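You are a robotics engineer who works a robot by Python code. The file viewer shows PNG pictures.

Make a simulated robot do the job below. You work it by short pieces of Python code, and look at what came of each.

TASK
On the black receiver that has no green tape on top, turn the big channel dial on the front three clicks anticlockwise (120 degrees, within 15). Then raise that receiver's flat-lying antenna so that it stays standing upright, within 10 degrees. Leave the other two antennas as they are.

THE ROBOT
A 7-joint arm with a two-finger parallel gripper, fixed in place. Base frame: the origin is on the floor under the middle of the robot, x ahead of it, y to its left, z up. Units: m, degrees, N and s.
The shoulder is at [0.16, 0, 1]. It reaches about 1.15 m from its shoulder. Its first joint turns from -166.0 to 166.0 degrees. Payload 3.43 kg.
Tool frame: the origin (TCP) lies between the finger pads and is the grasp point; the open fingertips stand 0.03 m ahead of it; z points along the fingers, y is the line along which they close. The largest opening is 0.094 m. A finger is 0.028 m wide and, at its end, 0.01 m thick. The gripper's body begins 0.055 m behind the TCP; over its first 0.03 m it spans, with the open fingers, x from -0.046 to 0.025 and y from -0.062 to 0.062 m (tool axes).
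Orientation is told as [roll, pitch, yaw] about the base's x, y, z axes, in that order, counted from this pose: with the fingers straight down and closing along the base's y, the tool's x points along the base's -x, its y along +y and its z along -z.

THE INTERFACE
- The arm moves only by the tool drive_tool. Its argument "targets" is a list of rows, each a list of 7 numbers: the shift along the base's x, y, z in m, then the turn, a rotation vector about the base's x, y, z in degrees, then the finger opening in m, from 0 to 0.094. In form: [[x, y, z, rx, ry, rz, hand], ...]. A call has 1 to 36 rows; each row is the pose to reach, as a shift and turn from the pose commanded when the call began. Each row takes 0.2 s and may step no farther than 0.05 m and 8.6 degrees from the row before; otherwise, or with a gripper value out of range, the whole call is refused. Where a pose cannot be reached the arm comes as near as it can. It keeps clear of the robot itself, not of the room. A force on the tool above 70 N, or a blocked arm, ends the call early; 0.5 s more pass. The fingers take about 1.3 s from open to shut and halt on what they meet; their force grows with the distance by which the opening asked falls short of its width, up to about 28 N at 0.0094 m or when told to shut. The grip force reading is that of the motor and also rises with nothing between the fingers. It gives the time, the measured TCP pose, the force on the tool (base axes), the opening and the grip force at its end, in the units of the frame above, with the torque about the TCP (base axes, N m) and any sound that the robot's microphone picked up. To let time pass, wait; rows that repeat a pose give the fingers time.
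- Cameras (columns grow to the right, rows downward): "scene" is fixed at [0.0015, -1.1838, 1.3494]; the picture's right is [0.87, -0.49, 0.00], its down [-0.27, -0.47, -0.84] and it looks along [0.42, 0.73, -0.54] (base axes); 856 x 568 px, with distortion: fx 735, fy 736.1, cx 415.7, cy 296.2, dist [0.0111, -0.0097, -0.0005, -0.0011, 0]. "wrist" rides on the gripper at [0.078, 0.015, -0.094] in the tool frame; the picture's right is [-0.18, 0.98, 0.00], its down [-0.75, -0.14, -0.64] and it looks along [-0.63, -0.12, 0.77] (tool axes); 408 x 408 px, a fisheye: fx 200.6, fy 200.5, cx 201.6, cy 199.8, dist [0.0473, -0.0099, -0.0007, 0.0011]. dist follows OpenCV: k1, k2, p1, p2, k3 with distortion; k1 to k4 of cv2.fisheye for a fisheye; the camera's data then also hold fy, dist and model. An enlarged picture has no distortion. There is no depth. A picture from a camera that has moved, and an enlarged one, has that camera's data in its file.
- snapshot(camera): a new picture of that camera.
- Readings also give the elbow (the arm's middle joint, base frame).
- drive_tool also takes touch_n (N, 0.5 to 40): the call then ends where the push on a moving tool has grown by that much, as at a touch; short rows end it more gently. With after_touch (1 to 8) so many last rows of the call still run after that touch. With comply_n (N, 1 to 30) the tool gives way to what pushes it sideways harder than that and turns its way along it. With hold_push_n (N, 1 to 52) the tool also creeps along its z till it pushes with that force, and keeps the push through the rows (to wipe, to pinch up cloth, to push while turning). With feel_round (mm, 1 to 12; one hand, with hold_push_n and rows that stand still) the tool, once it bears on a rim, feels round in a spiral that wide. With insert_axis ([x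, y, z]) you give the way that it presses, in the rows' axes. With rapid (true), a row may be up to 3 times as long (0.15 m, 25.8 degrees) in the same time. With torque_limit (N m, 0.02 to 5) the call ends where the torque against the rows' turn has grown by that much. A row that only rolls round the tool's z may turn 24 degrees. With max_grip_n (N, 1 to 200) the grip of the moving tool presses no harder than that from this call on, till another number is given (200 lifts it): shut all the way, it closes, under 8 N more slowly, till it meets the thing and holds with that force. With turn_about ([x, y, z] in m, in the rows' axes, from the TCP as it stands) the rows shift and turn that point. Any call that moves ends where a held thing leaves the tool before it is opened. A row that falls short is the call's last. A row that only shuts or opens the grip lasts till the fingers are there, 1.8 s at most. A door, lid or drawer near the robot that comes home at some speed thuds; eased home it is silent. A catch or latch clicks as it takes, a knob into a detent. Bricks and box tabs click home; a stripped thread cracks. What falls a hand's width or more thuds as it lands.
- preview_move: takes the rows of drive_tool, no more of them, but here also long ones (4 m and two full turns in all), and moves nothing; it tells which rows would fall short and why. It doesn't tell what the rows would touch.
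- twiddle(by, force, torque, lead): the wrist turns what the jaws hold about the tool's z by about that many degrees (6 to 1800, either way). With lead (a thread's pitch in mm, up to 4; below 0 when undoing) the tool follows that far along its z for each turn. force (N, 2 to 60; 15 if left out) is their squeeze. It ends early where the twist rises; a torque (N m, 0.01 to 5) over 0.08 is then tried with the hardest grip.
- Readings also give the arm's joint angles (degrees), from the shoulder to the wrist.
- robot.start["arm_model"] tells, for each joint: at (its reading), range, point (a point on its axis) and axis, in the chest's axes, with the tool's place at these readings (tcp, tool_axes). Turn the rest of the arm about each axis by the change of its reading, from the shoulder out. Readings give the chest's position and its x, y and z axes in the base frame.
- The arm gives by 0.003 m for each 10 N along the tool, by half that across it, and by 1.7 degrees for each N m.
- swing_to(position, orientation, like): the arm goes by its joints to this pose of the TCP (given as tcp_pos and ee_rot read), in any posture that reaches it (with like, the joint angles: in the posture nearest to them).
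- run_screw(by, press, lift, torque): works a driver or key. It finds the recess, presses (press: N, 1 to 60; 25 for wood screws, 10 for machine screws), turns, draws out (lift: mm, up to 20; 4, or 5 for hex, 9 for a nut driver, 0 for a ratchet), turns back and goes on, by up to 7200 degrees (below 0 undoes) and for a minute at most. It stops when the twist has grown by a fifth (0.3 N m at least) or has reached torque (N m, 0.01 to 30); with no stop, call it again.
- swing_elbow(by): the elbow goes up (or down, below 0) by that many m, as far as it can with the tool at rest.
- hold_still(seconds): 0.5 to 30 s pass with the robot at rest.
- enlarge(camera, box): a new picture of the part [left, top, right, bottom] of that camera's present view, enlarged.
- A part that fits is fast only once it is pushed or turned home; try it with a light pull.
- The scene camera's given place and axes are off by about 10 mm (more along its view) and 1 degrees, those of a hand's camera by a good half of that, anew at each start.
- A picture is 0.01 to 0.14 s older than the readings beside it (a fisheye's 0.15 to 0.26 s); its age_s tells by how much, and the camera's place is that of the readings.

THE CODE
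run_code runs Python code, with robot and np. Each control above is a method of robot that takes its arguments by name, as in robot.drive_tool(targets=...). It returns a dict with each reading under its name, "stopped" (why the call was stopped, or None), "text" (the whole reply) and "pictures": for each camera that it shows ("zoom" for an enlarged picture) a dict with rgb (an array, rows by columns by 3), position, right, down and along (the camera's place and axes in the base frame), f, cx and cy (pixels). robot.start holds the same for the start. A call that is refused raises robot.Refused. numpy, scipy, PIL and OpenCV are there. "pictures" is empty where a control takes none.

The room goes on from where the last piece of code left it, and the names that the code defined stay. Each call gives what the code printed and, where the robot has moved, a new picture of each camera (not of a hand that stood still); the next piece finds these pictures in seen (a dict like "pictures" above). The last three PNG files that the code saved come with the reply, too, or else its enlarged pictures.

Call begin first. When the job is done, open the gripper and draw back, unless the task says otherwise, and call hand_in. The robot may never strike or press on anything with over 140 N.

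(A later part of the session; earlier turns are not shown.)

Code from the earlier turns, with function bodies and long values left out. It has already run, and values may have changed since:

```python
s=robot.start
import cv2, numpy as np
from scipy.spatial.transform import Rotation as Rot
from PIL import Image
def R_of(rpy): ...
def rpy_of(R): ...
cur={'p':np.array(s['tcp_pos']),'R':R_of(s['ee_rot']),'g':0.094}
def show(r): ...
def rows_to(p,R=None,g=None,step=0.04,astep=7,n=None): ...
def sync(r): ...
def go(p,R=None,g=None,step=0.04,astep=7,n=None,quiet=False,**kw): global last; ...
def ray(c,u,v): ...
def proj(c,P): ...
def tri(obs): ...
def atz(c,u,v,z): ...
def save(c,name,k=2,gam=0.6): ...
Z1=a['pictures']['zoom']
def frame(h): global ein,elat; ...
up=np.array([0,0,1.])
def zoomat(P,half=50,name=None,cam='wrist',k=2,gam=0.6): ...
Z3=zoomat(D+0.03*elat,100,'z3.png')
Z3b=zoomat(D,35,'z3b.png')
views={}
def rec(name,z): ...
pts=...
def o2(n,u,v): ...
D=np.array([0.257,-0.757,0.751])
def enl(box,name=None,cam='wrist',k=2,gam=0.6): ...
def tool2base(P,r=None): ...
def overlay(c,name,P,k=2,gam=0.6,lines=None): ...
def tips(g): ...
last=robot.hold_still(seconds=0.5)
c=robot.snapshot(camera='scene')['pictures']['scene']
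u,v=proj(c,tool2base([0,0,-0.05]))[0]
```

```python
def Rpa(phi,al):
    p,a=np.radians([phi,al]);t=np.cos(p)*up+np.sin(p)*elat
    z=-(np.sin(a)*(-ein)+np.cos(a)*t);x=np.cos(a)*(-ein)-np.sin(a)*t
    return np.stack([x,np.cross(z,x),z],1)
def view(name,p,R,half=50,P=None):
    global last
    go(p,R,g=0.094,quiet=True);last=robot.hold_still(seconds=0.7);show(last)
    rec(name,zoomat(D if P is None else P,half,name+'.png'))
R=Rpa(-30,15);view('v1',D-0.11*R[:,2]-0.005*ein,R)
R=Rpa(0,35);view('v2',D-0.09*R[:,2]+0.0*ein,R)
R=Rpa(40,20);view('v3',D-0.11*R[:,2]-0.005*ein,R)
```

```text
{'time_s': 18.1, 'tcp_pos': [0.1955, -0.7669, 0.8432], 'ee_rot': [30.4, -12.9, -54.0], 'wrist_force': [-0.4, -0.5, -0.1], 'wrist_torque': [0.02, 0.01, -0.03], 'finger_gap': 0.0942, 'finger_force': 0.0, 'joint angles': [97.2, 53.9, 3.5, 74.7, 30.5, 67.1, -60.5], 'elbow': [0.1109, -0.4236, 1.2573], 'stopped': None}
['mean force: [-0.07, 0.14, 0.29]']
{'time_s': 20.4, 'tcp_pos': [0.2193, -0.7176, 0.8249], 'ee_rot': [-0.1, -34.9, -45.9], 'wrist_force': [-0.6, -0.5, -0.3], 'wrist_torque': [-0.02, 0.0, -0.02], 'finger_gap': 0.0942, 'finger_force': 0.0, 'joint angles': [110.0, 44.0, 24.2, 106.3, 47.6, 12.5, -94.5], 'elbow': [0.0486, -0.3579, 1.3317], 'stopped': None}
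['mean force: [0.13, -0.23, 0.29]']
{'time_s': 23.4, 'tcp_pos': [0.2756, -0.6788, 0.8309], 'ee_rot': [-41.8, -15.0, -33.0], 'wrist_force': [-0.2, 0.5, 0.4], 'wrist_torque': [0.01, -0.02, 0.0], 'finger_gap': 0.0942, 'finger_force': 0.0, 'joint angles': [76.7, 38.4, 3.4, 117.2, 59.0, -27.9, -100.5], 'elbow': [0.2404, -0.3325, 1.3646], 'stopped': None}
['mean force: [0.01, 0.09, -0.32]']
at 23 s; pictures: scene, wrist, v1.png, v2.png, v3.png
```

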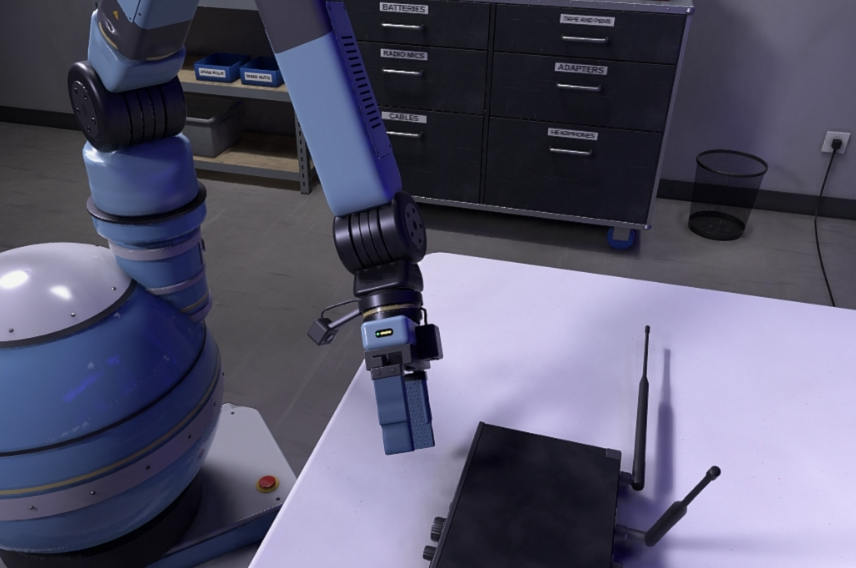

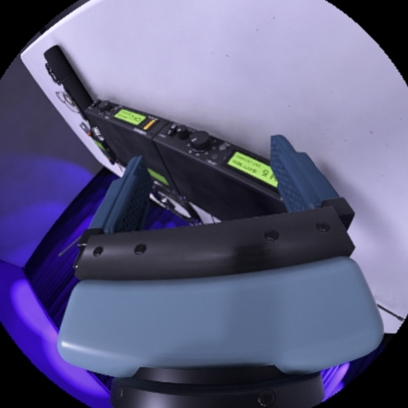

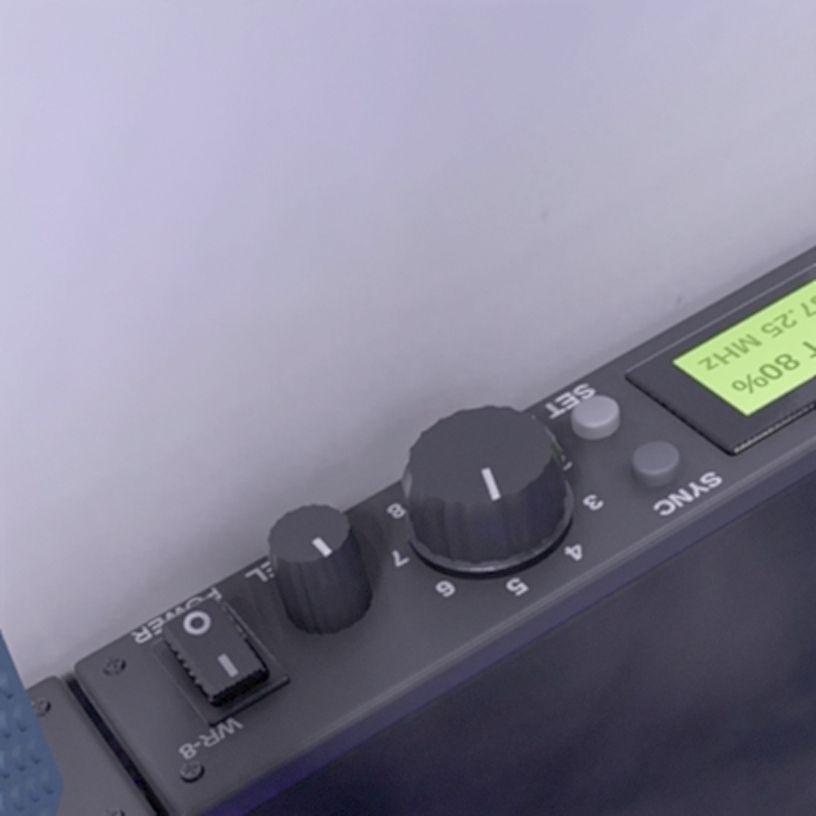

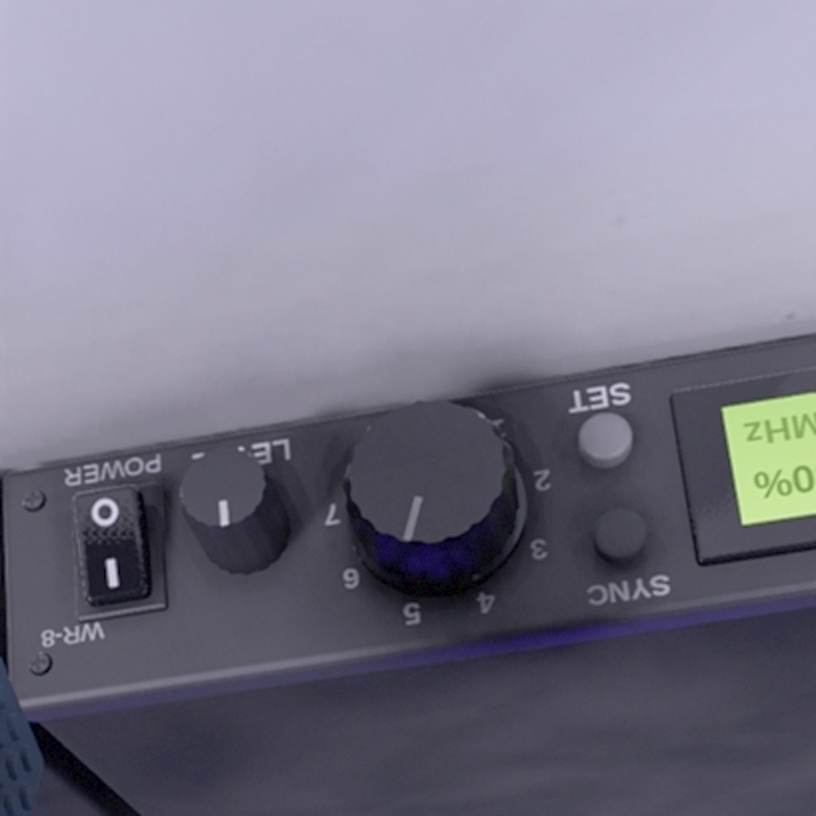

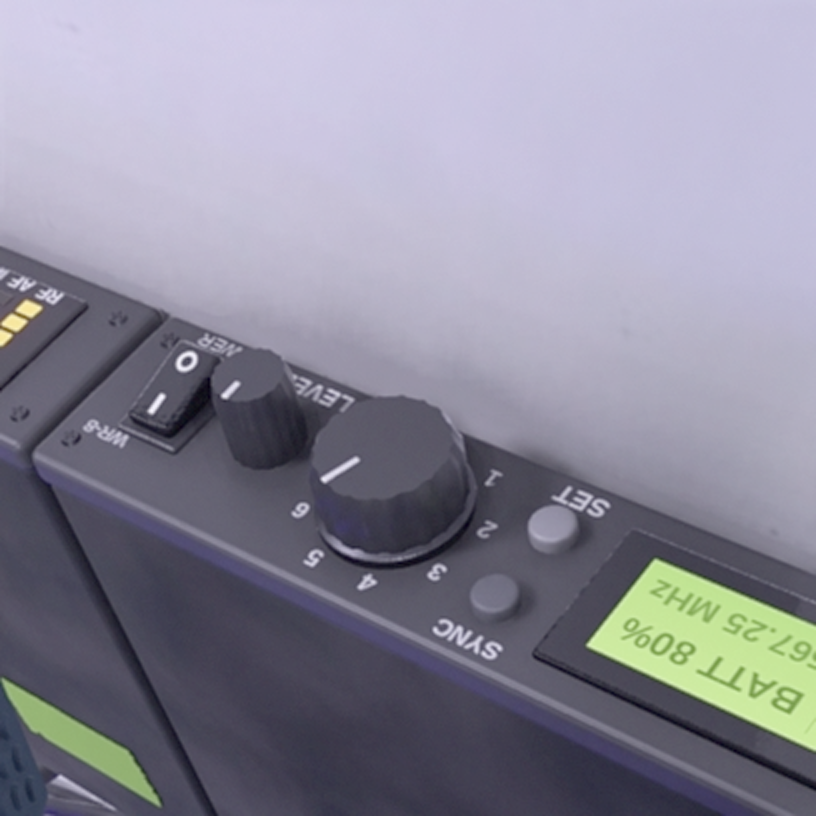

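```python
from scipy.optimize import least_squares
pts={'dial_in':{'z3b':(425,524),'z4':(424,519),'v1':(486,469),'v2':(419,497),'v3':(357,460)},
'dial_out':{'z3b':(406,560),'z4':(408,542),'v1':(495,498),'v2':(409,538),'v3':(323,480)},
'dial_c':{'z3b':(438,506),'z4':(437,511),'v1':(480,453),'v2':(428,474),'v3':(382,447)},
'small_mark':{'z3b':(186,509),'z4':(214,506),'v1':(322,546),'v2':(224,513),'v3':(231,390)},
'small_c':{'z3b':(190,488),'z4':(219,493),'v1':(310,533),'v2':(223,488),'v3':(247,376)},
'O':{'z3b':(30,521),'z4':(83,536),'v1':(197,622),'v2':(105,512),'v3':(187,361)},
'I':{'z3b':(22,582),'z4':(73,580),'v1':(228,666),'v2':(112,573),'v3':(157,404)},
'n5':{'z3b':(393,675),'z4':(396,652),'v1':(516,586),'v2':(412,613),'v3':(314,557)},
'n4':{'z3b':(488,675),'z4':(480,652),'v1':(573,552),'v2':(486,602),'v3':(367,581)},
'n6':{'z3b':(321,634),'z4':(334,625),'v1':(445,589),'v2':(351,578),'v3':(300,510)},
'n3':{'z3b':(559,634),'z4':(542,625),'v1':(593,502),'v2':(539,548),'v3':(437,571)},
'n2':{'z3b':(570,573),'z4':(551,584),'v2':(543,479),'v3':(487,529)},
'n7':{'z3b':(307,574),'z4':(323,586),'v1':(401,558),'v2':(332,514)},
'set':{'z3b':(650,540),'z4':(619,558),'v1':(594,412),'v2':(604,437),'v3':(552,525)},
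'sync':{'z3b':(661,622),'z4':(631,612),'v1':(654,459),'v2':(619,533),'v3':(494,593)},
'disp_c':{'z3b':(790,531),'z4':(739,554),'v1':(674,361),'v2':(722,408),'v3':(655,560)},
'disp_d':{'z4':(761,621),'v1':(747,414),'v2':(743,524),'v3':(587,646)},
'scr1':{'v1':(114,665),'v2':(33,499),'v3':(169,340)},
'scr2':{'v1':(192,770),'v2':(40,663),'v3':(70,437)},
'spot':{'z3b':(687,286),'z4':(654,331),'v1':(545,214),'v2':(620,221),'v3':(625,332)},
}
def fix(c,x=None):
    x=CAL if x is None else x
    A=np.stack([c['right'],c['down'],c['along']],1)
    U,_,Vt=np.linalg.svd(A);A=U@Vt
    B=A@Rot.from_rotvec(x[:3]).as_matrix()
    d=dict(c);d['position']=np.array(c['position'])+A@x[3:6];d['right'],d['down'],d['along']=B.T
    return d
def px(u,v,k=2): return np.array([(u+.5)/k-.5,(v+.5)/k-.5])
names=list(pts)
P0=np.array([tri([o2(n,*uv) for n,uv in pts[k].items()])[0] for k in names])
fobs=[('f94',3,(229,535),(.014,-.0469)),('f94',3,(294,686),(-.014,-.0469)),('f94',3,(941,416),(.014,.0469)),('f94',3,(930,606),(-.014,.0469)),
('f32',2,(188,255),(.014,-.01565)),('f32',2,(546,195),(.014,.01565))]
def res(x,wf):
    out=[];C={n:fix(v[0],x) for n,v in views.items()}
    for i,k in enumerate(names):
        for n,uv in pts[k].items():
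            out+=list((proj(C[n],x[6+3*i:9+3*i])[0]-px(*uv))/C[n]['f']*200)
    for n,k,uv,(a,b) in fobs:
        P=views[n][1]+views[n][2]@np.array([a,b,0.03])
        out+=list(wf*(proj(C[n],P)[0]-px(*uv,k))/C[n]['f']*150)
    out+=list(x[:3]/0.01*0.3)+list(x[3:6]/0.006*0.3)
    return np.array(out)
for wf in (0,2):
    o=least_squares(res,np.r_[np.zeros(6),P0.ravel()],args=(wf,))
    print(wf,np.degrees(o.x[:3]).round(2),(o.x[3:6]*1000).round(1),'rms',np.sqrt(np.mean(o.fun**2)))
    print(res(o.x,1)[-18:-6].round(2))
    CAL=o.x[:6];PP={k:o.x[6+3*i:9+3*i] for i,k in enumerate(names)}
    for k in names: 
        d=PP[k]-PP['dial_c'];print(k,PP[k].round(4),(1000*np.array([-d@ein,d@elat,d[2]])).round(1))
```

```text
0 [-0.35  0.42  0.21] [-7.8 12.4 -4.6] rms 0.28984950219908917
[ 3.56 -3.44  3.55 -1.83  0.25 -4.2   0.34 -4.49  3.81 -3.87  1.49 -3.92]
dial_in [ 0.2567 -0.7662  0.7676] [ 0.6 -1.6  4. ]
dial_out [ 0.2554 -0.7679  0.7733] [ 0.2 -3.8  9.7]
dial_c [ 0.2583 -0.7654  0.7636] [0. 0. 0.]
small_mark [ 0.2364 -0.7841  0.7654] [  1.7 -28.8   1.8]
small_c [ 0.2365 -0.784   0.7615] [  1.6 -28.6  -2.1]
O [ 0.2276 -0.8032  0.7573] [ -6.2 -48.3  -6.4]
I [ 0.2289 -0.8048  0.7662] [ -8.2 -48.4   2.6]
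n5 [ 0.263  -0.7784  0.7782] [-12.6  -5.5  14.6]
n4 [ 0.2709 -0.7711  0.7783] [-12.8   5.2  14.6]
n6 [ 0.257  -0.7841  0.7712] [-12.5 -13.8   7.6]
n3 [ 0.2771 -0.7651  0.7714] [-12.8  13.8   7.7]
n2 [ 0.2785 -0.7639  0.7603] [-12.9  15.7  -3.4]
n7 [ 0.2554 -0.785   0.7609] [-12.1 -15.6  -2.7]
set [ 0.2842 -0.7557  0.7565] [-10.9  25.5  -7.1]
sync [ 0.284  -0.7557  0.7721] [-10.7  25.3   8.5]
disp_c [ 0.297  -0.7441  0.7549] [-11.3  42.7  -8.7]
disp_d [ 0.297  -0.7444  0.7735] [-11.5  42.5   9.8]
scr1 [ 0.2221 -0.8164  0.7497] [-11.9 -61.4 -14. ]
scr2 [ 0.2219 -0.8165  0.777 ] [-11.8 -61.6  13.3]
spot [ 0.2696 -0.734   0.7411] [ 14.9  29.9 -22.5]
2 [-1.34 -0.39 -1.  ] [-2.7  5.5 -0.7] rms 0.4833063811757573
[-0.02 -0.74  0.47  0.94 -0.09  0.08 -0.3   0.07  0.97 -0.59 -0.28 -0.11]
dial_in [ 0.2562 -0.7636  0.7669] [ 0.6 -1.5  3.9]
dial_out [ 0.255  -0.7652  0.7724] [ 0.3 -3.5  9.4]
dial_c [ 0.2577 -0.763   0.763 ] [0. 0. 0.]
small_mark [ 0.2366 -0.7812  0.7652] [  1.4 -27.9   2.2]
small_c [ 0.2367 -0.7812  0.7615] [  1.3 -27.8  -1.5]
O [ 0.2281 -0.8002  0.7578] [ -6.5 -47.1  -5.2]
I [ 0.2295 -0.8015  0.7665] [ -8.4 -47.    3.5]
n5 [ 0.2625 -0.7753  0.7773] [-12.2  -5.   14.3]
n4 [ 0.2701 -0.7681  0.7771] [-12.3   5.4  14.1]
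n6 [ 0.2566 -0.781   0.7707] [-12.3 -13.2   7.7]
n3 [ 0.276  -0.7625  0.7703] [-12.3  13.6   7.3]
n2 [ 0.2771 -0.7612  0.7596] [-12.1  15.3  -3.4]
n7 [ 0.2553 -0.7824  0.7602] [-12.4 -15.1  -2.8]
set [ 0.2827 -0.7536  0.7556] [-10.5  24.5  -7.3]
sync [ 0.2826 -0.7533  0.7708] [-10.2  24.7   7.8]
disp_c [ 0.2949 -0.7424  0.7538] [-10.9  41.1  -9.2]
disp_d [ 0.2952 -0.7423  0.7717] [-11.   41.4   8.7]
scr1 [ 0.2227 -0.8135  0.7506] [-12.4 -60.2 -12.4]
scr2 [ 0.2229 -0.8129  0.7772] [-12.1 -59.7  14.2]
spot [ 0.2682 -0.7329  0.7405] [ 14.5  28.3 -22.5]
at 23 s; pictures: none, as the robot has not moved
```

```python
R=Rpa(0,0)
r=go(D-0.07*ein+0.10*up,R,g=0.0,quiet=True);last=robot.hold_still(seconds=1.5);show(last)
rec('f0',enl([170,120,240,190],'f0.png'))
r=go(cur['p'],g=0.094,quiet=True);last=robot.hold_still(seconds=1.5);show(last)
rec('fL',enl([105,145,175,215],'fL.png'))
rec('fR',enl([250,125,320,195],'fR.png'))
```

```text
{'time_s': 27.4, 'tcp_pos': [0.2086, -0.7054, 0.8517], 'ee_rot': [-0.2, 0.1, -46.3], 'wrist_force': [0.1, 0.3, -0.6], 'wrist_torque': [-0.02, 0.02, -0.02], 'finger_gap': 0.0002, 'finger_force': 21.5, 'joint angles': [128.3, 72.8, 78.2, 93.2, 106.7, -77.8, -172.5], 'elbow': [-0.1051, -0.4013, 1.1384], 'stopped': None}
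['mean force: [0.06, -0.02, -0.13]']
{'time_s': 30.5, 'tcp_pos': [0.2082, -0.7051, 0.8517], 'ee_rot': [-0.2, 0.1, -46.3], 'wrist_force': [-0.3, -0.5, -0.2], 'wrist_torque': [0.02, -0.02, -0.02], 'finger_gap': 0.0935, 'finger_force': 0.0, 'joint angles': [128.3, 72.7, 78.1, 93.2, 106.7, -77.8, -172.5], 'elbow': [-0.1051, -0.4013, 1.1384], 'stopped': None}
['mean force: [0.12, -0.11, 0.22]']
at 31 s; pictures: scene, wrist, f0.png, fL.png, fR.png
```

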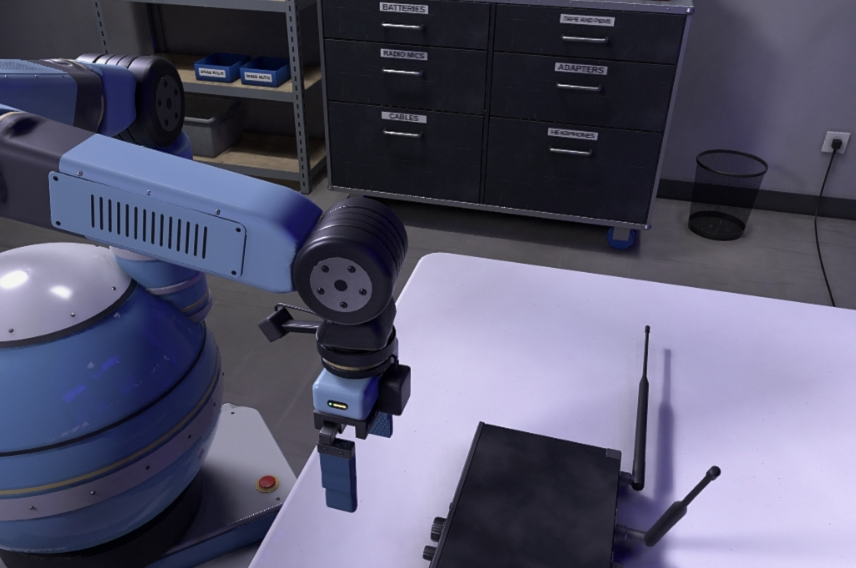

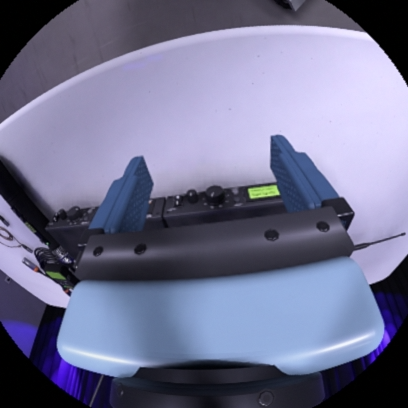

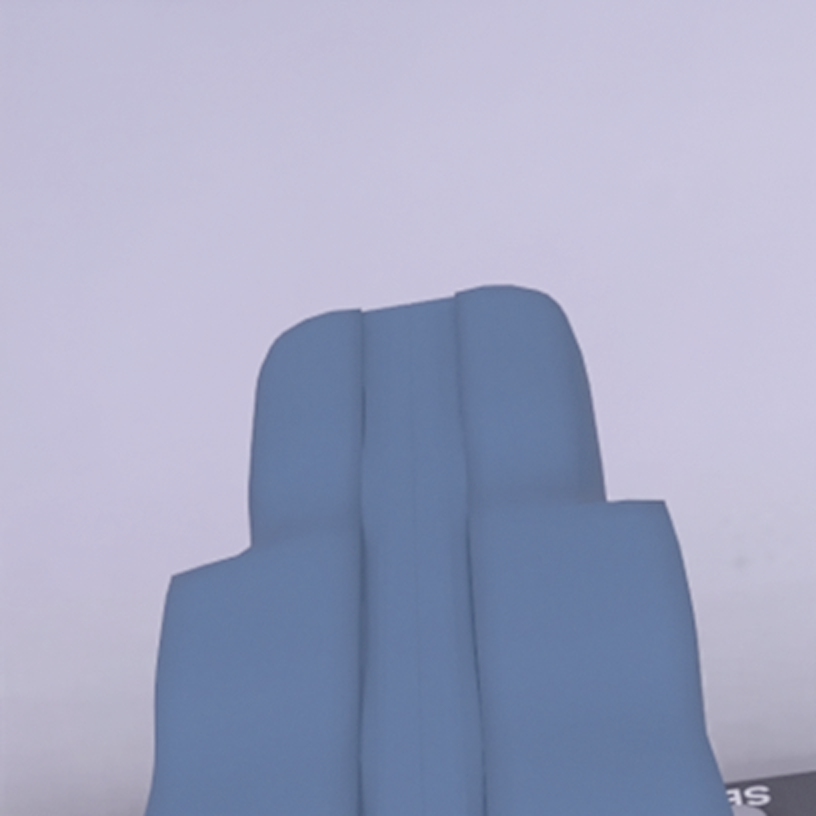

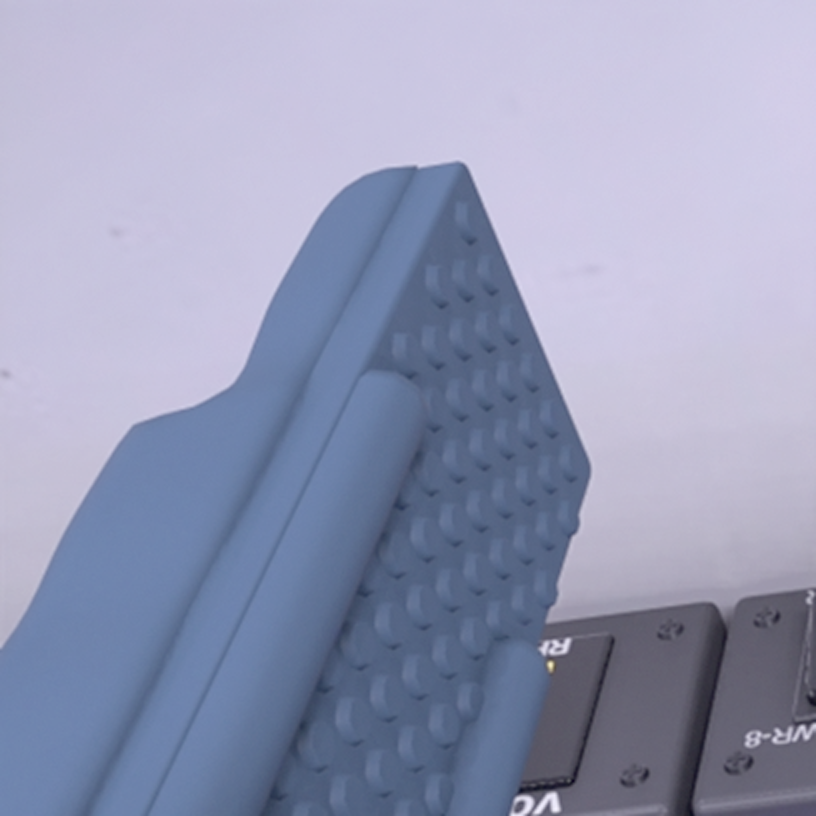

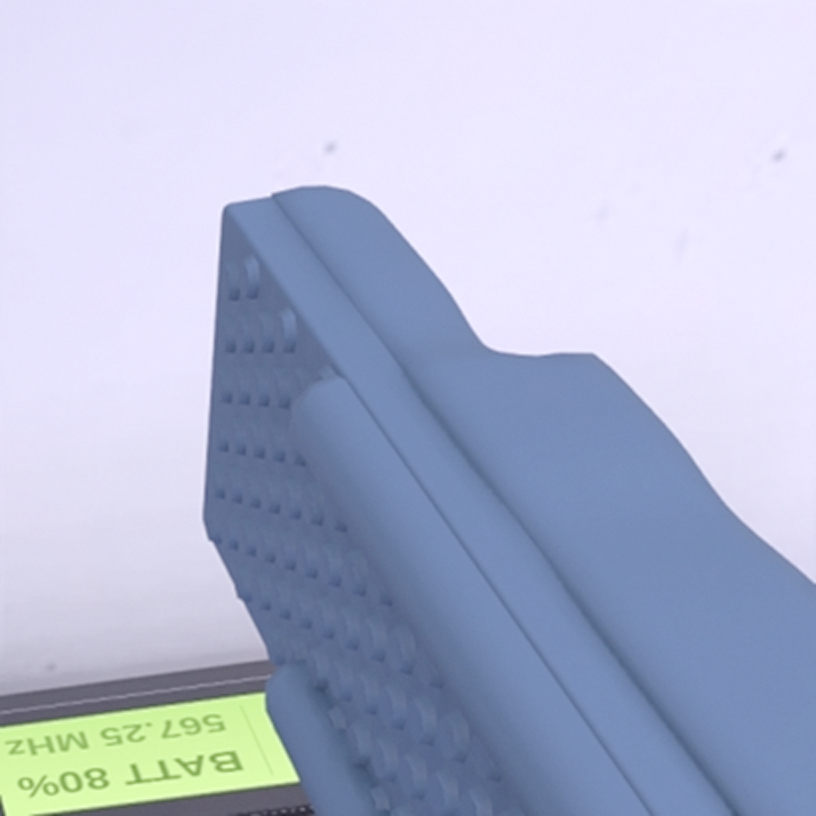

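```python
fobs=[('fL',2,(462,160),(1,-.04675)),('fL',2,(592,468),(-1,-.04675)),('fR',2,(224,205),(1,.04675)),('fR',2,(203,520),(-1,.04675)),
('f32',2,(189,254),(1,-.01565)),('f32',2,(545,194),(1,.01565)),('f0',2,(409,304),(1,0))]
vn=['z3b','z4','v1','v2','v3']
NP=len(names)
def res2(x):
    out=[];e=x[6+3*NP:];C={n:fix(v[0],x) for n,v in views.items()}
    for j,n in enumerate(vn):
        q=e[2+6*j:8+6*j];c=C[n];Q=Rot.from_rotvec(q[:3]).as_matrix();t=views[n][1]
        c['position']=t+Q@(c['position']-t)+q[3:]
        for a in('right','down','along'):c[a]=Q@c[a]
        out+=list(q[:3]/np.radians(0.2))+list(q[3:]/0.0006)
    for i,k in enumerate(names):
        for n,uv in pts[k].items():
            out+=list((proj(C[n],x[6+3*i:9+3*i])[0]-px(*uv))/C[n]['f']*200/0.2)
    for n,k,uv,(a,b) in fobs:
        P=views[n][1]+views[n][2]@np.array([a*e[1],b,e[0]])
        out+=list((proj(C[n],P)[0]-px(*uv,k))/C[n]['f']*150/0.3)
    out+=list(x[:3]/0.01)+list(x[3:6]/0.006)
    return np.array(out)
o=least_squares(res2,np.r_[CAL,np.array([PP[k] for k in names]).ravel(),0.03,0.014,np.zeros(6*len(vn))],x_scale=0.001)
print(np.degrees(o.x[:3]).round(2),(o.x[3:6]*1000).round(1),'rms',np.sqrt(np.mean(o.fun**2)),'tip',o.x[6+3*NP:8+3*NP])
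cov=np.linalg.inv(o.jac.T@o.jac);print('sd',np.sqrt(np.diag(cov))[[3,4,5,6,7,8,6+3*NP]]*1000)
print((o.fun[-20:-6]*0.3).round(2)); print(o.fun[:30].reshape(-1,6).round(1))
CAL=o.x[:6];PP={k:o.x[6+3*i:9+3*i] for i,k in enumerate(names)}
for k in names: 
    d=PP[k]-PP['dial_c'];print(k,PP[k].round(4),(1000*np.array([-d@ein,d@elat,d[2]])).round(1))
AM=s['arm_model'];CH=np.array(s['chest position'])
def fk(q):
    T=np.eye(4);el=None
    for i in range(7):
        ax=np.array(AM['axis'][i]);p=np.array(AM['point'][i]);Q=Rot.from_rotvec(ax/np.linalg.norm(ax)*np.radians(q[i]-AM['at'][i])).as_matrix()
        M=np.eye(4);M[:3,:3]=Q;M[:3,3]=p-Q@p;T=T@M
        if i==2: el=T[:3,:3]@np.array(AM['point'][3])+T[:3,3]+CH
    return T[:3,:3]@np.array(AM['tcp'])+T[:3,3]+CH,T[:3,:3]@np.array(AM['tool_axes']).T,el
def ik(p,R,q0,w=0.002):
    q0=np.array(q0,float)
    def f(q):
        a,B,_=fk(q);return np.r_[(a-p)*1000,Rot.from_matrix(B@R.T).as_rotvec(degrees=True)*3,(q-q0)*w]
    rg=np.array(AM['range']);o=least_squares(f,np.clip(q0,rg[:,0]+1,rg[:,1]-1),bounds=(rg[:,0],rg[:,1]));return o.x.round(1),round(float(np.abs(o.fun[:6]).max()),2),fk(o.x)[2].round(2)
for phi in (20,28,40,55):
    R=Rpa(phi,20);print(phi,ik(PP['dial_c']-0.025*R[:,2],R,[76.7,38.4,3.4,117.2,59,-27.9,-100.5]))
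    print('   ',ik(PP['dial_c']-0.025*R[:,2],R,[70,50,-30,100,-59,27.9,20]))
```

```text
[-1.    0.03 -0.37] [-4.5  7.7 -3.7] rms 0.5694266503853909 tip [0.02891871 0.0134399 ]
sd [0.70125056 1.35152203 1.32800076 0.70165866 0.79991304 0.73082312
 1.72133677]
[-0.44 -0.08 -0.41  0.02 -0.15 -0.34 -0.03  0.11  1.66  0.08 -0.07  0.36
 -0.5  -0.16]
[[ 0.2 -0.1 -0.2 -0.   0.2  0.1]
 [ 0.  -0.3  0.1 -0.2 -0.8 -0.3]
 [-0.3  0.7 -0.1 -0.5  0.2 -1.1]
 [-0.4 -0.2  0.8  0.4  0.6  0.9]
 [ 0.1  0.2  0.   0.3 -0.2  0.4]]
dial_in [ 0.2565 -0.7637  0.767 ] [ 0.6 -1.6  3.9]
dial_out [ 0.2552 -0.7654  0.7726] [ 0.3 -3.7  9.5]
dial_c [ 0.2581 -0.7631  0.7631] [0. 0. 0.]
small_mark [ 0.2365 -0.7816  0.7651] [  1.5 -28.4   2. ]
small_c [ 0.2367 -0.7815  0.7613] [  1.4 -28.2  -1.8]
O [ 0.2279 -0.8007  0.7573] [ -6.4 -47.8  -5.8]
I [ 0.2292 -0.8021  0.7662] [ -8.3 -47.8   3.1]
n5 [ 0.2628 -0.7757  0.7776] [-12.4  -5.3  14.5]
n4 [ 0.2706 -0.7685  0.7775] [-12.5   5.3  14.4]
n6 [ 0.2569 -0.7814  0.7708] [-12.4 -13.6   7.7]
n3 [ 0.2767 -0.7627  0.7706] [-12.6  13.7   7.5]
n2 [ 0.278  -0.7613  0.7599] [-12.5  15.6  -3.2]
n7 [ 0.2554 -0.7826  0.7604] [-12.3 -15.4  -2.7]
set [ 0.2836 -0.7535  0.7558] [-10.7  25.   -7.3]
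sync [ 0.2834 -0.7533  0.7712] [-10.5  25.1   8.1]
disp_c [ 0.2961 -0.7421  0.7541] [-11.1  42.   -9. ]
disp_d [ 0.2962 -0.7422  0.7723] [-11.2  42.    9.2]
scr1 [ 0.2226 -0.8139  0.7499] [-12.2 -60.7 -13.1]
scr2 [ 0.2226 -0.8136  0.7768] [-11.9 -60.5  13.8]
spot [ 0.269  -0.7323  0.7405] [ 14.7  29.2 -22.5]
20 (array([ 69.6,  47.3, -16.5, 101.3,  54.6,   8.1, -87.9]), 0.0, array([ 0.29, -0.37,  1.31]))
    (array([ 84.7,  46.2,   4.3, 101.3, -53.7,   8. ,  12.1]), 0.0, array([ 0.2 , -0.39,  1.31]))
28 (array([  71.8,   46.6,  -10.5,  103.8,   67.6,   -4.7, -104.3]), 0.0, array([ 0.27, -0.37,  1.31]))
    (array([ 63.7,  48.3, -21.5, 103.8, -54.5,  -2.9,  22.6]), 0.0, array([ 0.32, -0.36,  1.3 ]))
40 (array([  78.4,   47.3,    2.3,  106.7,   58.1,  -25.7, -101.8]), 0.0, array([ 0.24, -0.39,  1.31]))
    (array([ 43. ,  59.3, -46.6, 106.6, -36.7, -13.2,  18.1]), 0.0, array([ 0.46, -0.32,  1.23]))
55 (array([ 74. ,  50.5,   0.6, 108.6,  51.4, -42.7, -96.2]), 0.0, array([ 0.27, -0.39,  1.28]))
    (array([  74.2,   50.5,    0.8,  108.6, -128.6,   42.9,   83.6]), 0.0, array([ 0.27, -0.4 ,  1.28]))
at 31 s; pictures: none, as the robot has not moved
```

```python
print(robot.preview_move(targets=[[0,0.08,0.2,0,0,0,0.094]])['text'])
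r=go(cur['p']+np.array([0,0.08,0.2]))
```

```text
every row is in reach
{'time_s': 32.1, 'tcp_pos': [0.2067, -0.6243, 1.0523], 'ee_rot': [0.0, -0.1, -46.2], 'wrist_force': [0.6, -0.7, -1.4], 'wrist_torque': [-0.01, -0.02, 0.01], 'finger_gap': 0.0935, 'finger_force': 0.1, 'joint angles': [136.6, 59.5, 92.7, 99.0, 120.5, -87.7, -171.3], 'elbow': [-0.1236, -0.3241, 1.2556], 'stopped': None}
["joints allow a turn about the tool's z of: [360.0, -10.0]"]
at 32 s; pictures: scene, wrist
```

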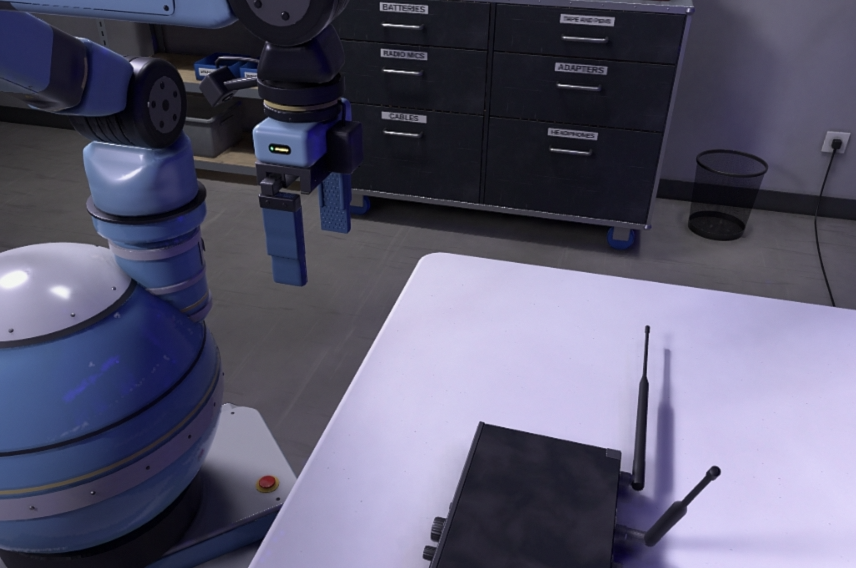

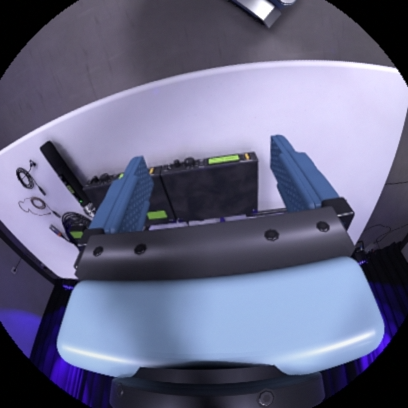

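```python
p=np.array([0.2,-0.6,1.08]);q,e,el=ik(p,Rpa(0,0),[80,25,-5,100,3,55,-42]);print(q,e,el)
r=robot.swing_to(position=list(map(float,p)),orientation=[0,0,-46.3],like=list(map(float,q)));show(r)
last=r;cur['p']=p;cur['R']=Rpa(0,0)
```

```text
[ 81.1  18.1  -6.3 100.9   2.2  61.1 -41.8] 0.0 [ 0.19 -0.19  1.46]
{'time_s': 38.8, 'tcp_pos': [0.2006, -0.5999, 1.0798], 'ee_rot': [0.0, 0.0, -46.3], 'wrist_force': [-0.3, -0.4, 0.2], 'wrist_torque': [-0.04, -0.01, -0.01], 'finger_gap': 0.0935, 'finger_force': 0.0, 'joint angles': [80.5, 18.0, -7.0, 100.8, 2.4, 61.5, -42.0], 'elbow': [0.1864, -0.193, 1.4617], 'stopped': None}
at 39 s; pictures: scene, wrist
```

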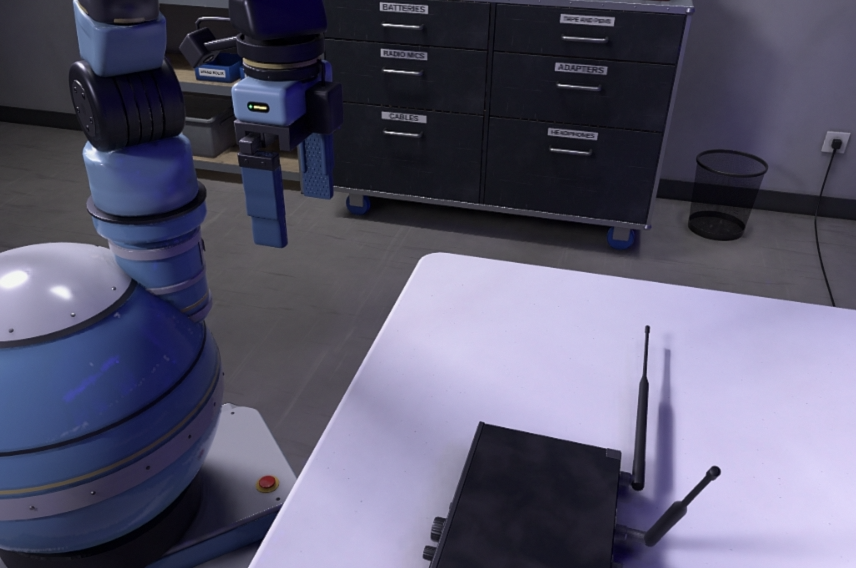

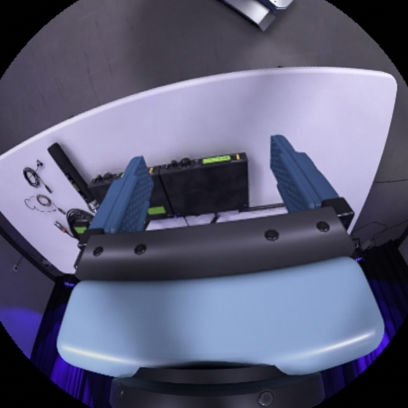

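```python
DC=PP['dial_c'].copy()
def L(a,l,z): return DC-ein*a+elat*l+up*z   # a: out from the dial's face
go(L(0.02,0,0.13),quiet=True)
go(L(0.007,0,0.012+0.03+0.02),step=0.015,quiet=True);last=robot.hold_still(seconds=1);show(last)
z=zoomat(DC,50);rec('a1',z)
overlay(fix(z),'a1.png',list(PP.values())+list(tool2base([[x,y,0.029] for x in(-.014,.014) for y in (-.047,0,.047)])))
enl([385,473,480,568],'sc.png',cam='scene',k=1)
```

```text
{'time_s': 43.7, 'tcp_pos': [0.253, -0.7571, 0.8248], 'ee_rot': [0.0, 0.0, -46.4], 'wrist_force': [0.2, -1.1, -0.1], 'wrist_torque': [0.02, 0.0, -0.01], 'finger_gap': 0.0935, 'finger_force': 0.1, 'joint angles': [80.1, 49.4, -4.6, 82.2, 4.6, 48.7, -39.8], 'elbow': [0.2271, -0.3975, 1.292], 'stopped': None}
['mean force: [0.04, -0.07, 0.06]']
at 44 s; pictures: scene, wrist, a1.png, sc.png
```

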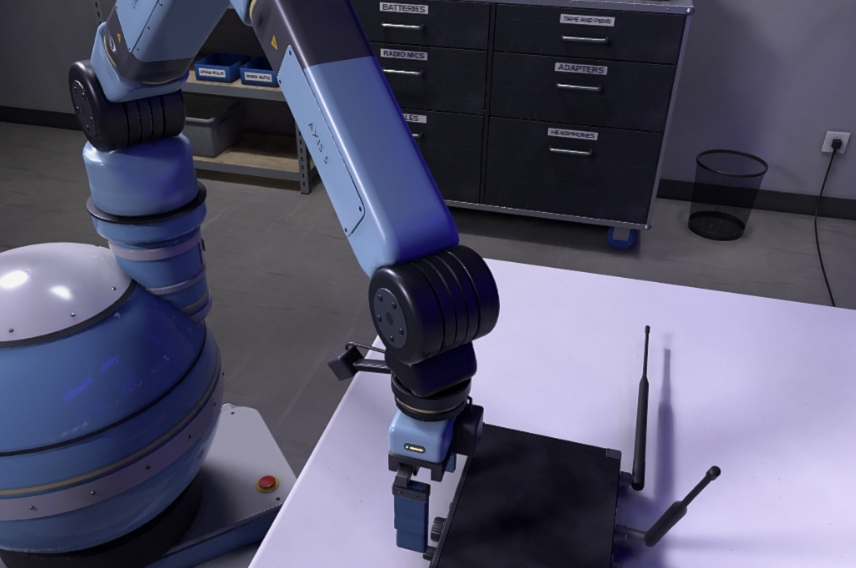

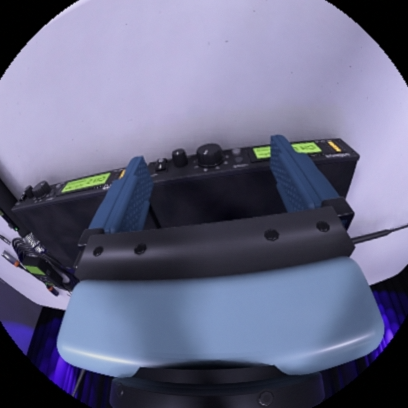

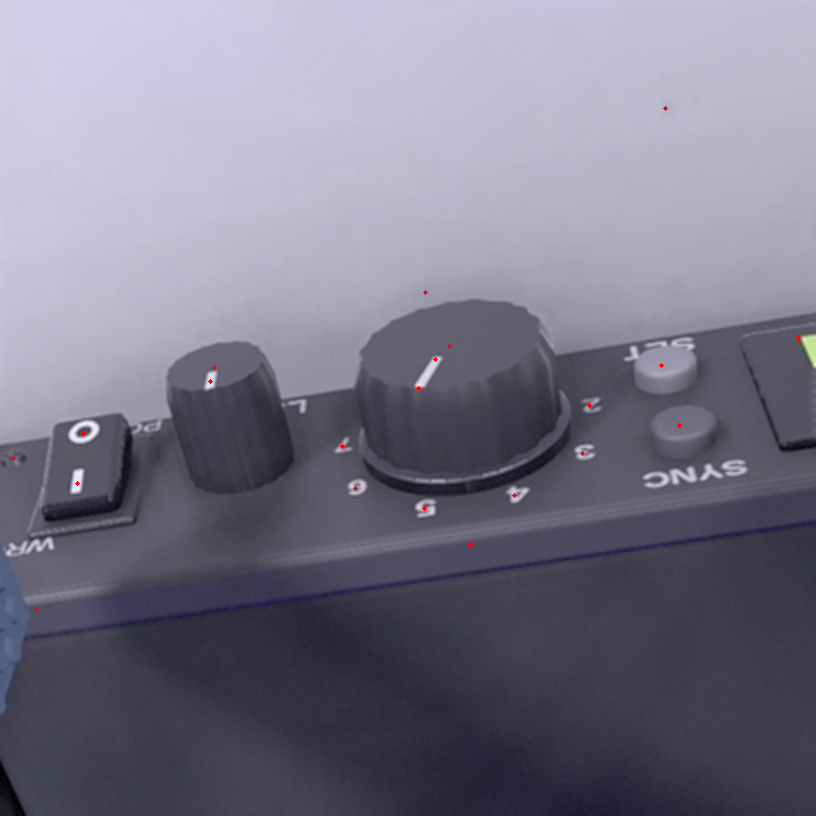

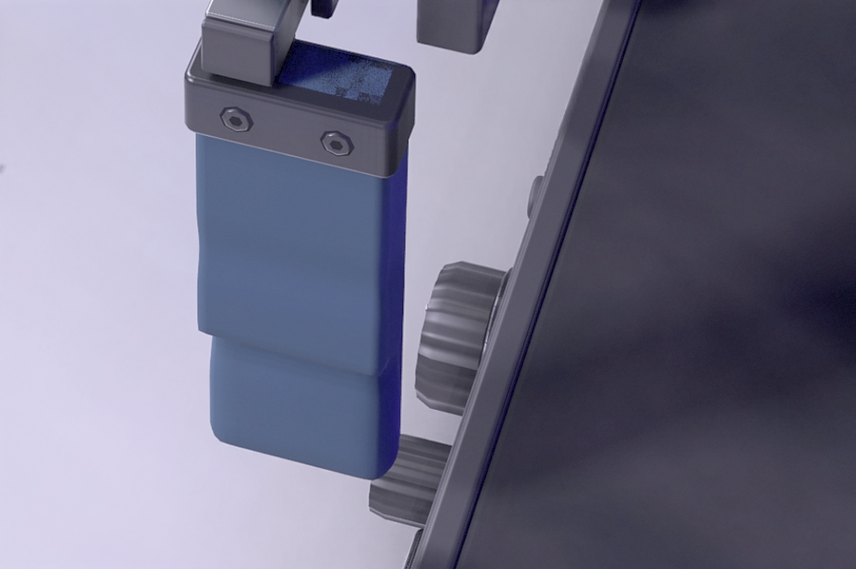

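```python
go(cur['p'],g=0.0,quiet=True)
go(L(0.0065,-0.004,0.012+0.03+0.006),step=0.005)
r=go(L(0.0065,-0.004,0.012+0.03-0.005),step=0.0005,touch_n=2.0)
last=robot.hold_still(seconds=1);show(last)
def loc(p): 
    d=np.array(p)-DC;return (1000*np.array([-d@ein,d@elat,d[2]])).round(1)
print(loc(last['tcp_pos']))
enl([385,473,480,568],'sc.png',cam='scene',k=1)
z=enl([160,100,310,230],'w.png')
```

```text
{'time_s': 46.2, 'tcp_pos': [0.2504, -0.7612, 0.8106], 'ee_rot': [0.0, 0.1, -46.4], 'wrist_force': [0.2, -0.3, 0.5], 'wrist_torque': [0.04, 0.0, -0.03], 'finger_gap': 0.0, 'finger_force': 20.1, 'joint angles': [80.4, 50.6, -4.6, 81.8, 4.7, 47.9, -40.1], 'elbow': [0.2283, -0.4068, 1.2794], 'stopped': None}
["joints allow a turn about the tool's z of: [250.0, -170.0]"]
{'time_s': 50.0, 'tcp_pos': [0.2503, -0.7613, 0.8038], 'ee_rot': [0.0, 0.1, -46.4], 'wrist_force': [-0.8, -0.2, 0.7], 'wrist_torque': [-0.04, 0.02, 0.03], 'finger_gap': 0.0, 'finger_force': 20.9, 'joint angles': [80.4, 51.1, -4.6, 81.9, 4.7, 47.3, -40.1], 'elbow': [0.2255, -0.4085, 1.2812], 'stopped': "stopped in row 17: the force on the tool changed by as much as was asked; the commanded pose now lies on the row's line, as far along as the tool got"}
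["joints allow a turn about the tool's z of: [250.0, -170.0]", "stopped in row 17: the force on the tool changed by as much as was asked; the commanded pose now lies on the row's line, as far along as the tool got"]
{'time_s': 51.0, 'tcp_pos': [0.2503, -0.7612, 0.8038], 'ee_rot': [0.0, 0.1, -46.4], 'wrist_force': [1.6, 0.1, 0.3], 'wrist_torque': [-0.03, 0.02, -0.01], 'finger_gap': 0.0, 'finger_force': 20.0, 'joint angles': [80.4, 51.1, -4.6, 81.9, 4.7, 47.3, -40.1], 'elbow': [0.2255, -0.4085, 1.2812], 'stopped': None}
['mean force: [-0.66, 0.01, 0.61]']
[ 6.7 -4.3 40.7]
at 51 s; pictures: scene, wrist, sc.png, w.png
```

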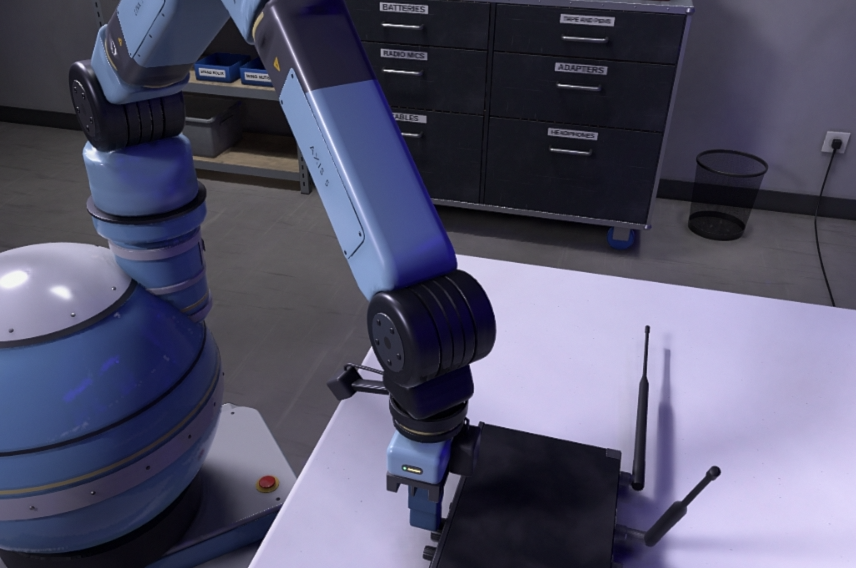

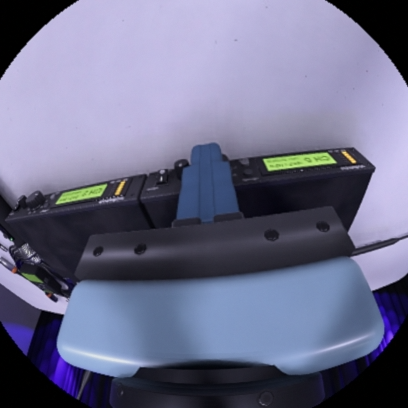

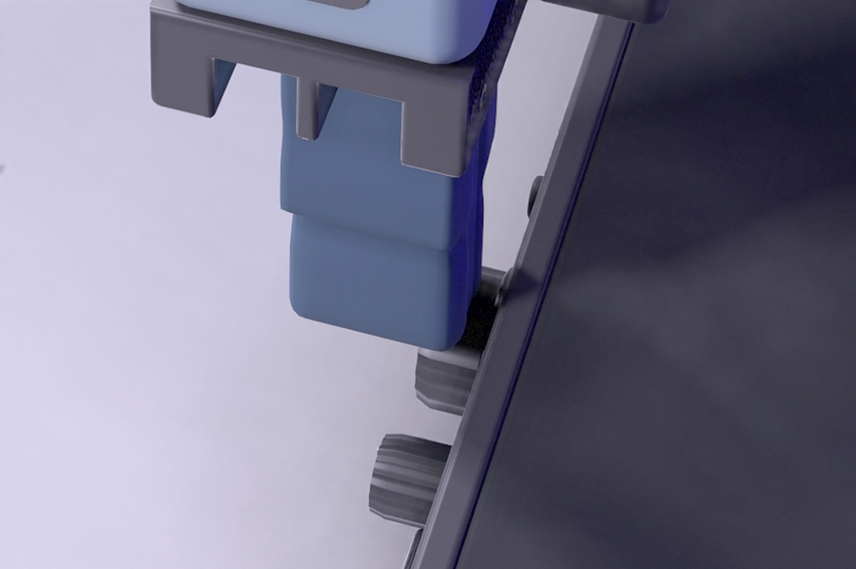

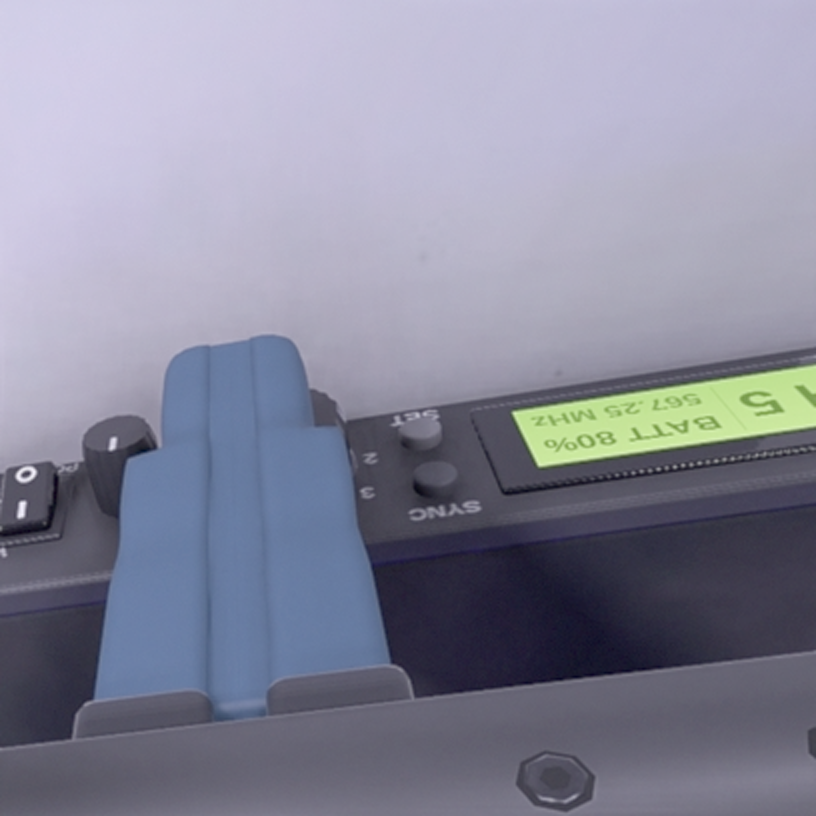

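```python
def rel(d,n,g=None,**kw):
    global last
    g=cur['g'] if g is None else g
    rows=[[float(x) for x in np.array(d)*i/n]+[0,0,0,g] for i in range(1,n+1)]
    r=robot.drive_tool(targets=rows,**kw);last=r;sync(r);cur['g']=g
    F=np.array(r['wrist_force'])
    print('loc',loc(r['tcp_pos']),'F(out,lat,z)',np.array([-F@ein,F@elat,F[2]]).round(1),'T',r['wrist_torque'],[l for l in r['text'].split('\n')[10:] if not l.startswith('joints allow')])
    return r
r=rel([0,0,0],6,hold_push_n=5)
r=rel(elat*0.002,5,hold_push_n=5)
r=rel(elat*0.002,5,hold_push_n=5)
enl([385,473,480,568],'sc.png',cam='scene',k=1)
z=enl([160,90,330,230],'w.png')
```

```text
loc [ 6.9 -4.3 40.4] F(out,lat,z) [-0.8  0.1  5.2] T [-0.06, -0.11, 0.02] ['chest position: [0.1599, 0.0007, 0.9987]', 'chest axes: [[1.0, 0.0, -0.0003], [0.0, 1.0, -0.0001], [0.0003, 0.0001, 1.0]]']
loc [ 7.  -3.7 42.4] F(out,lat,z) [-0.7 -3.3  5.2] T [-0.15, -0.02, -0.07] ['chest position: [0.1598, 0.0006, 0.9987]', 'chest axes: [[1.0, 0.0, -0.0002], [0.0, 1.0, 0.0], [0.0002, 0.0, 1.0]]']
loc [ 8.6 -1.9 41.8] F(out,lat,z) [-0.7 -3.7  5.5] T [-0.13, 0.09, -0.05] ['chest position: [0.1599, 0.0006, 0.9987]', 'chest axes: [[1.0, 0.0, -0.0003], [0.0, 1.0, 0.0], [0.0003, 0.0, 1.0]]']
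at 55 s; pictures: scene, wrist, sc.png, w.png
```

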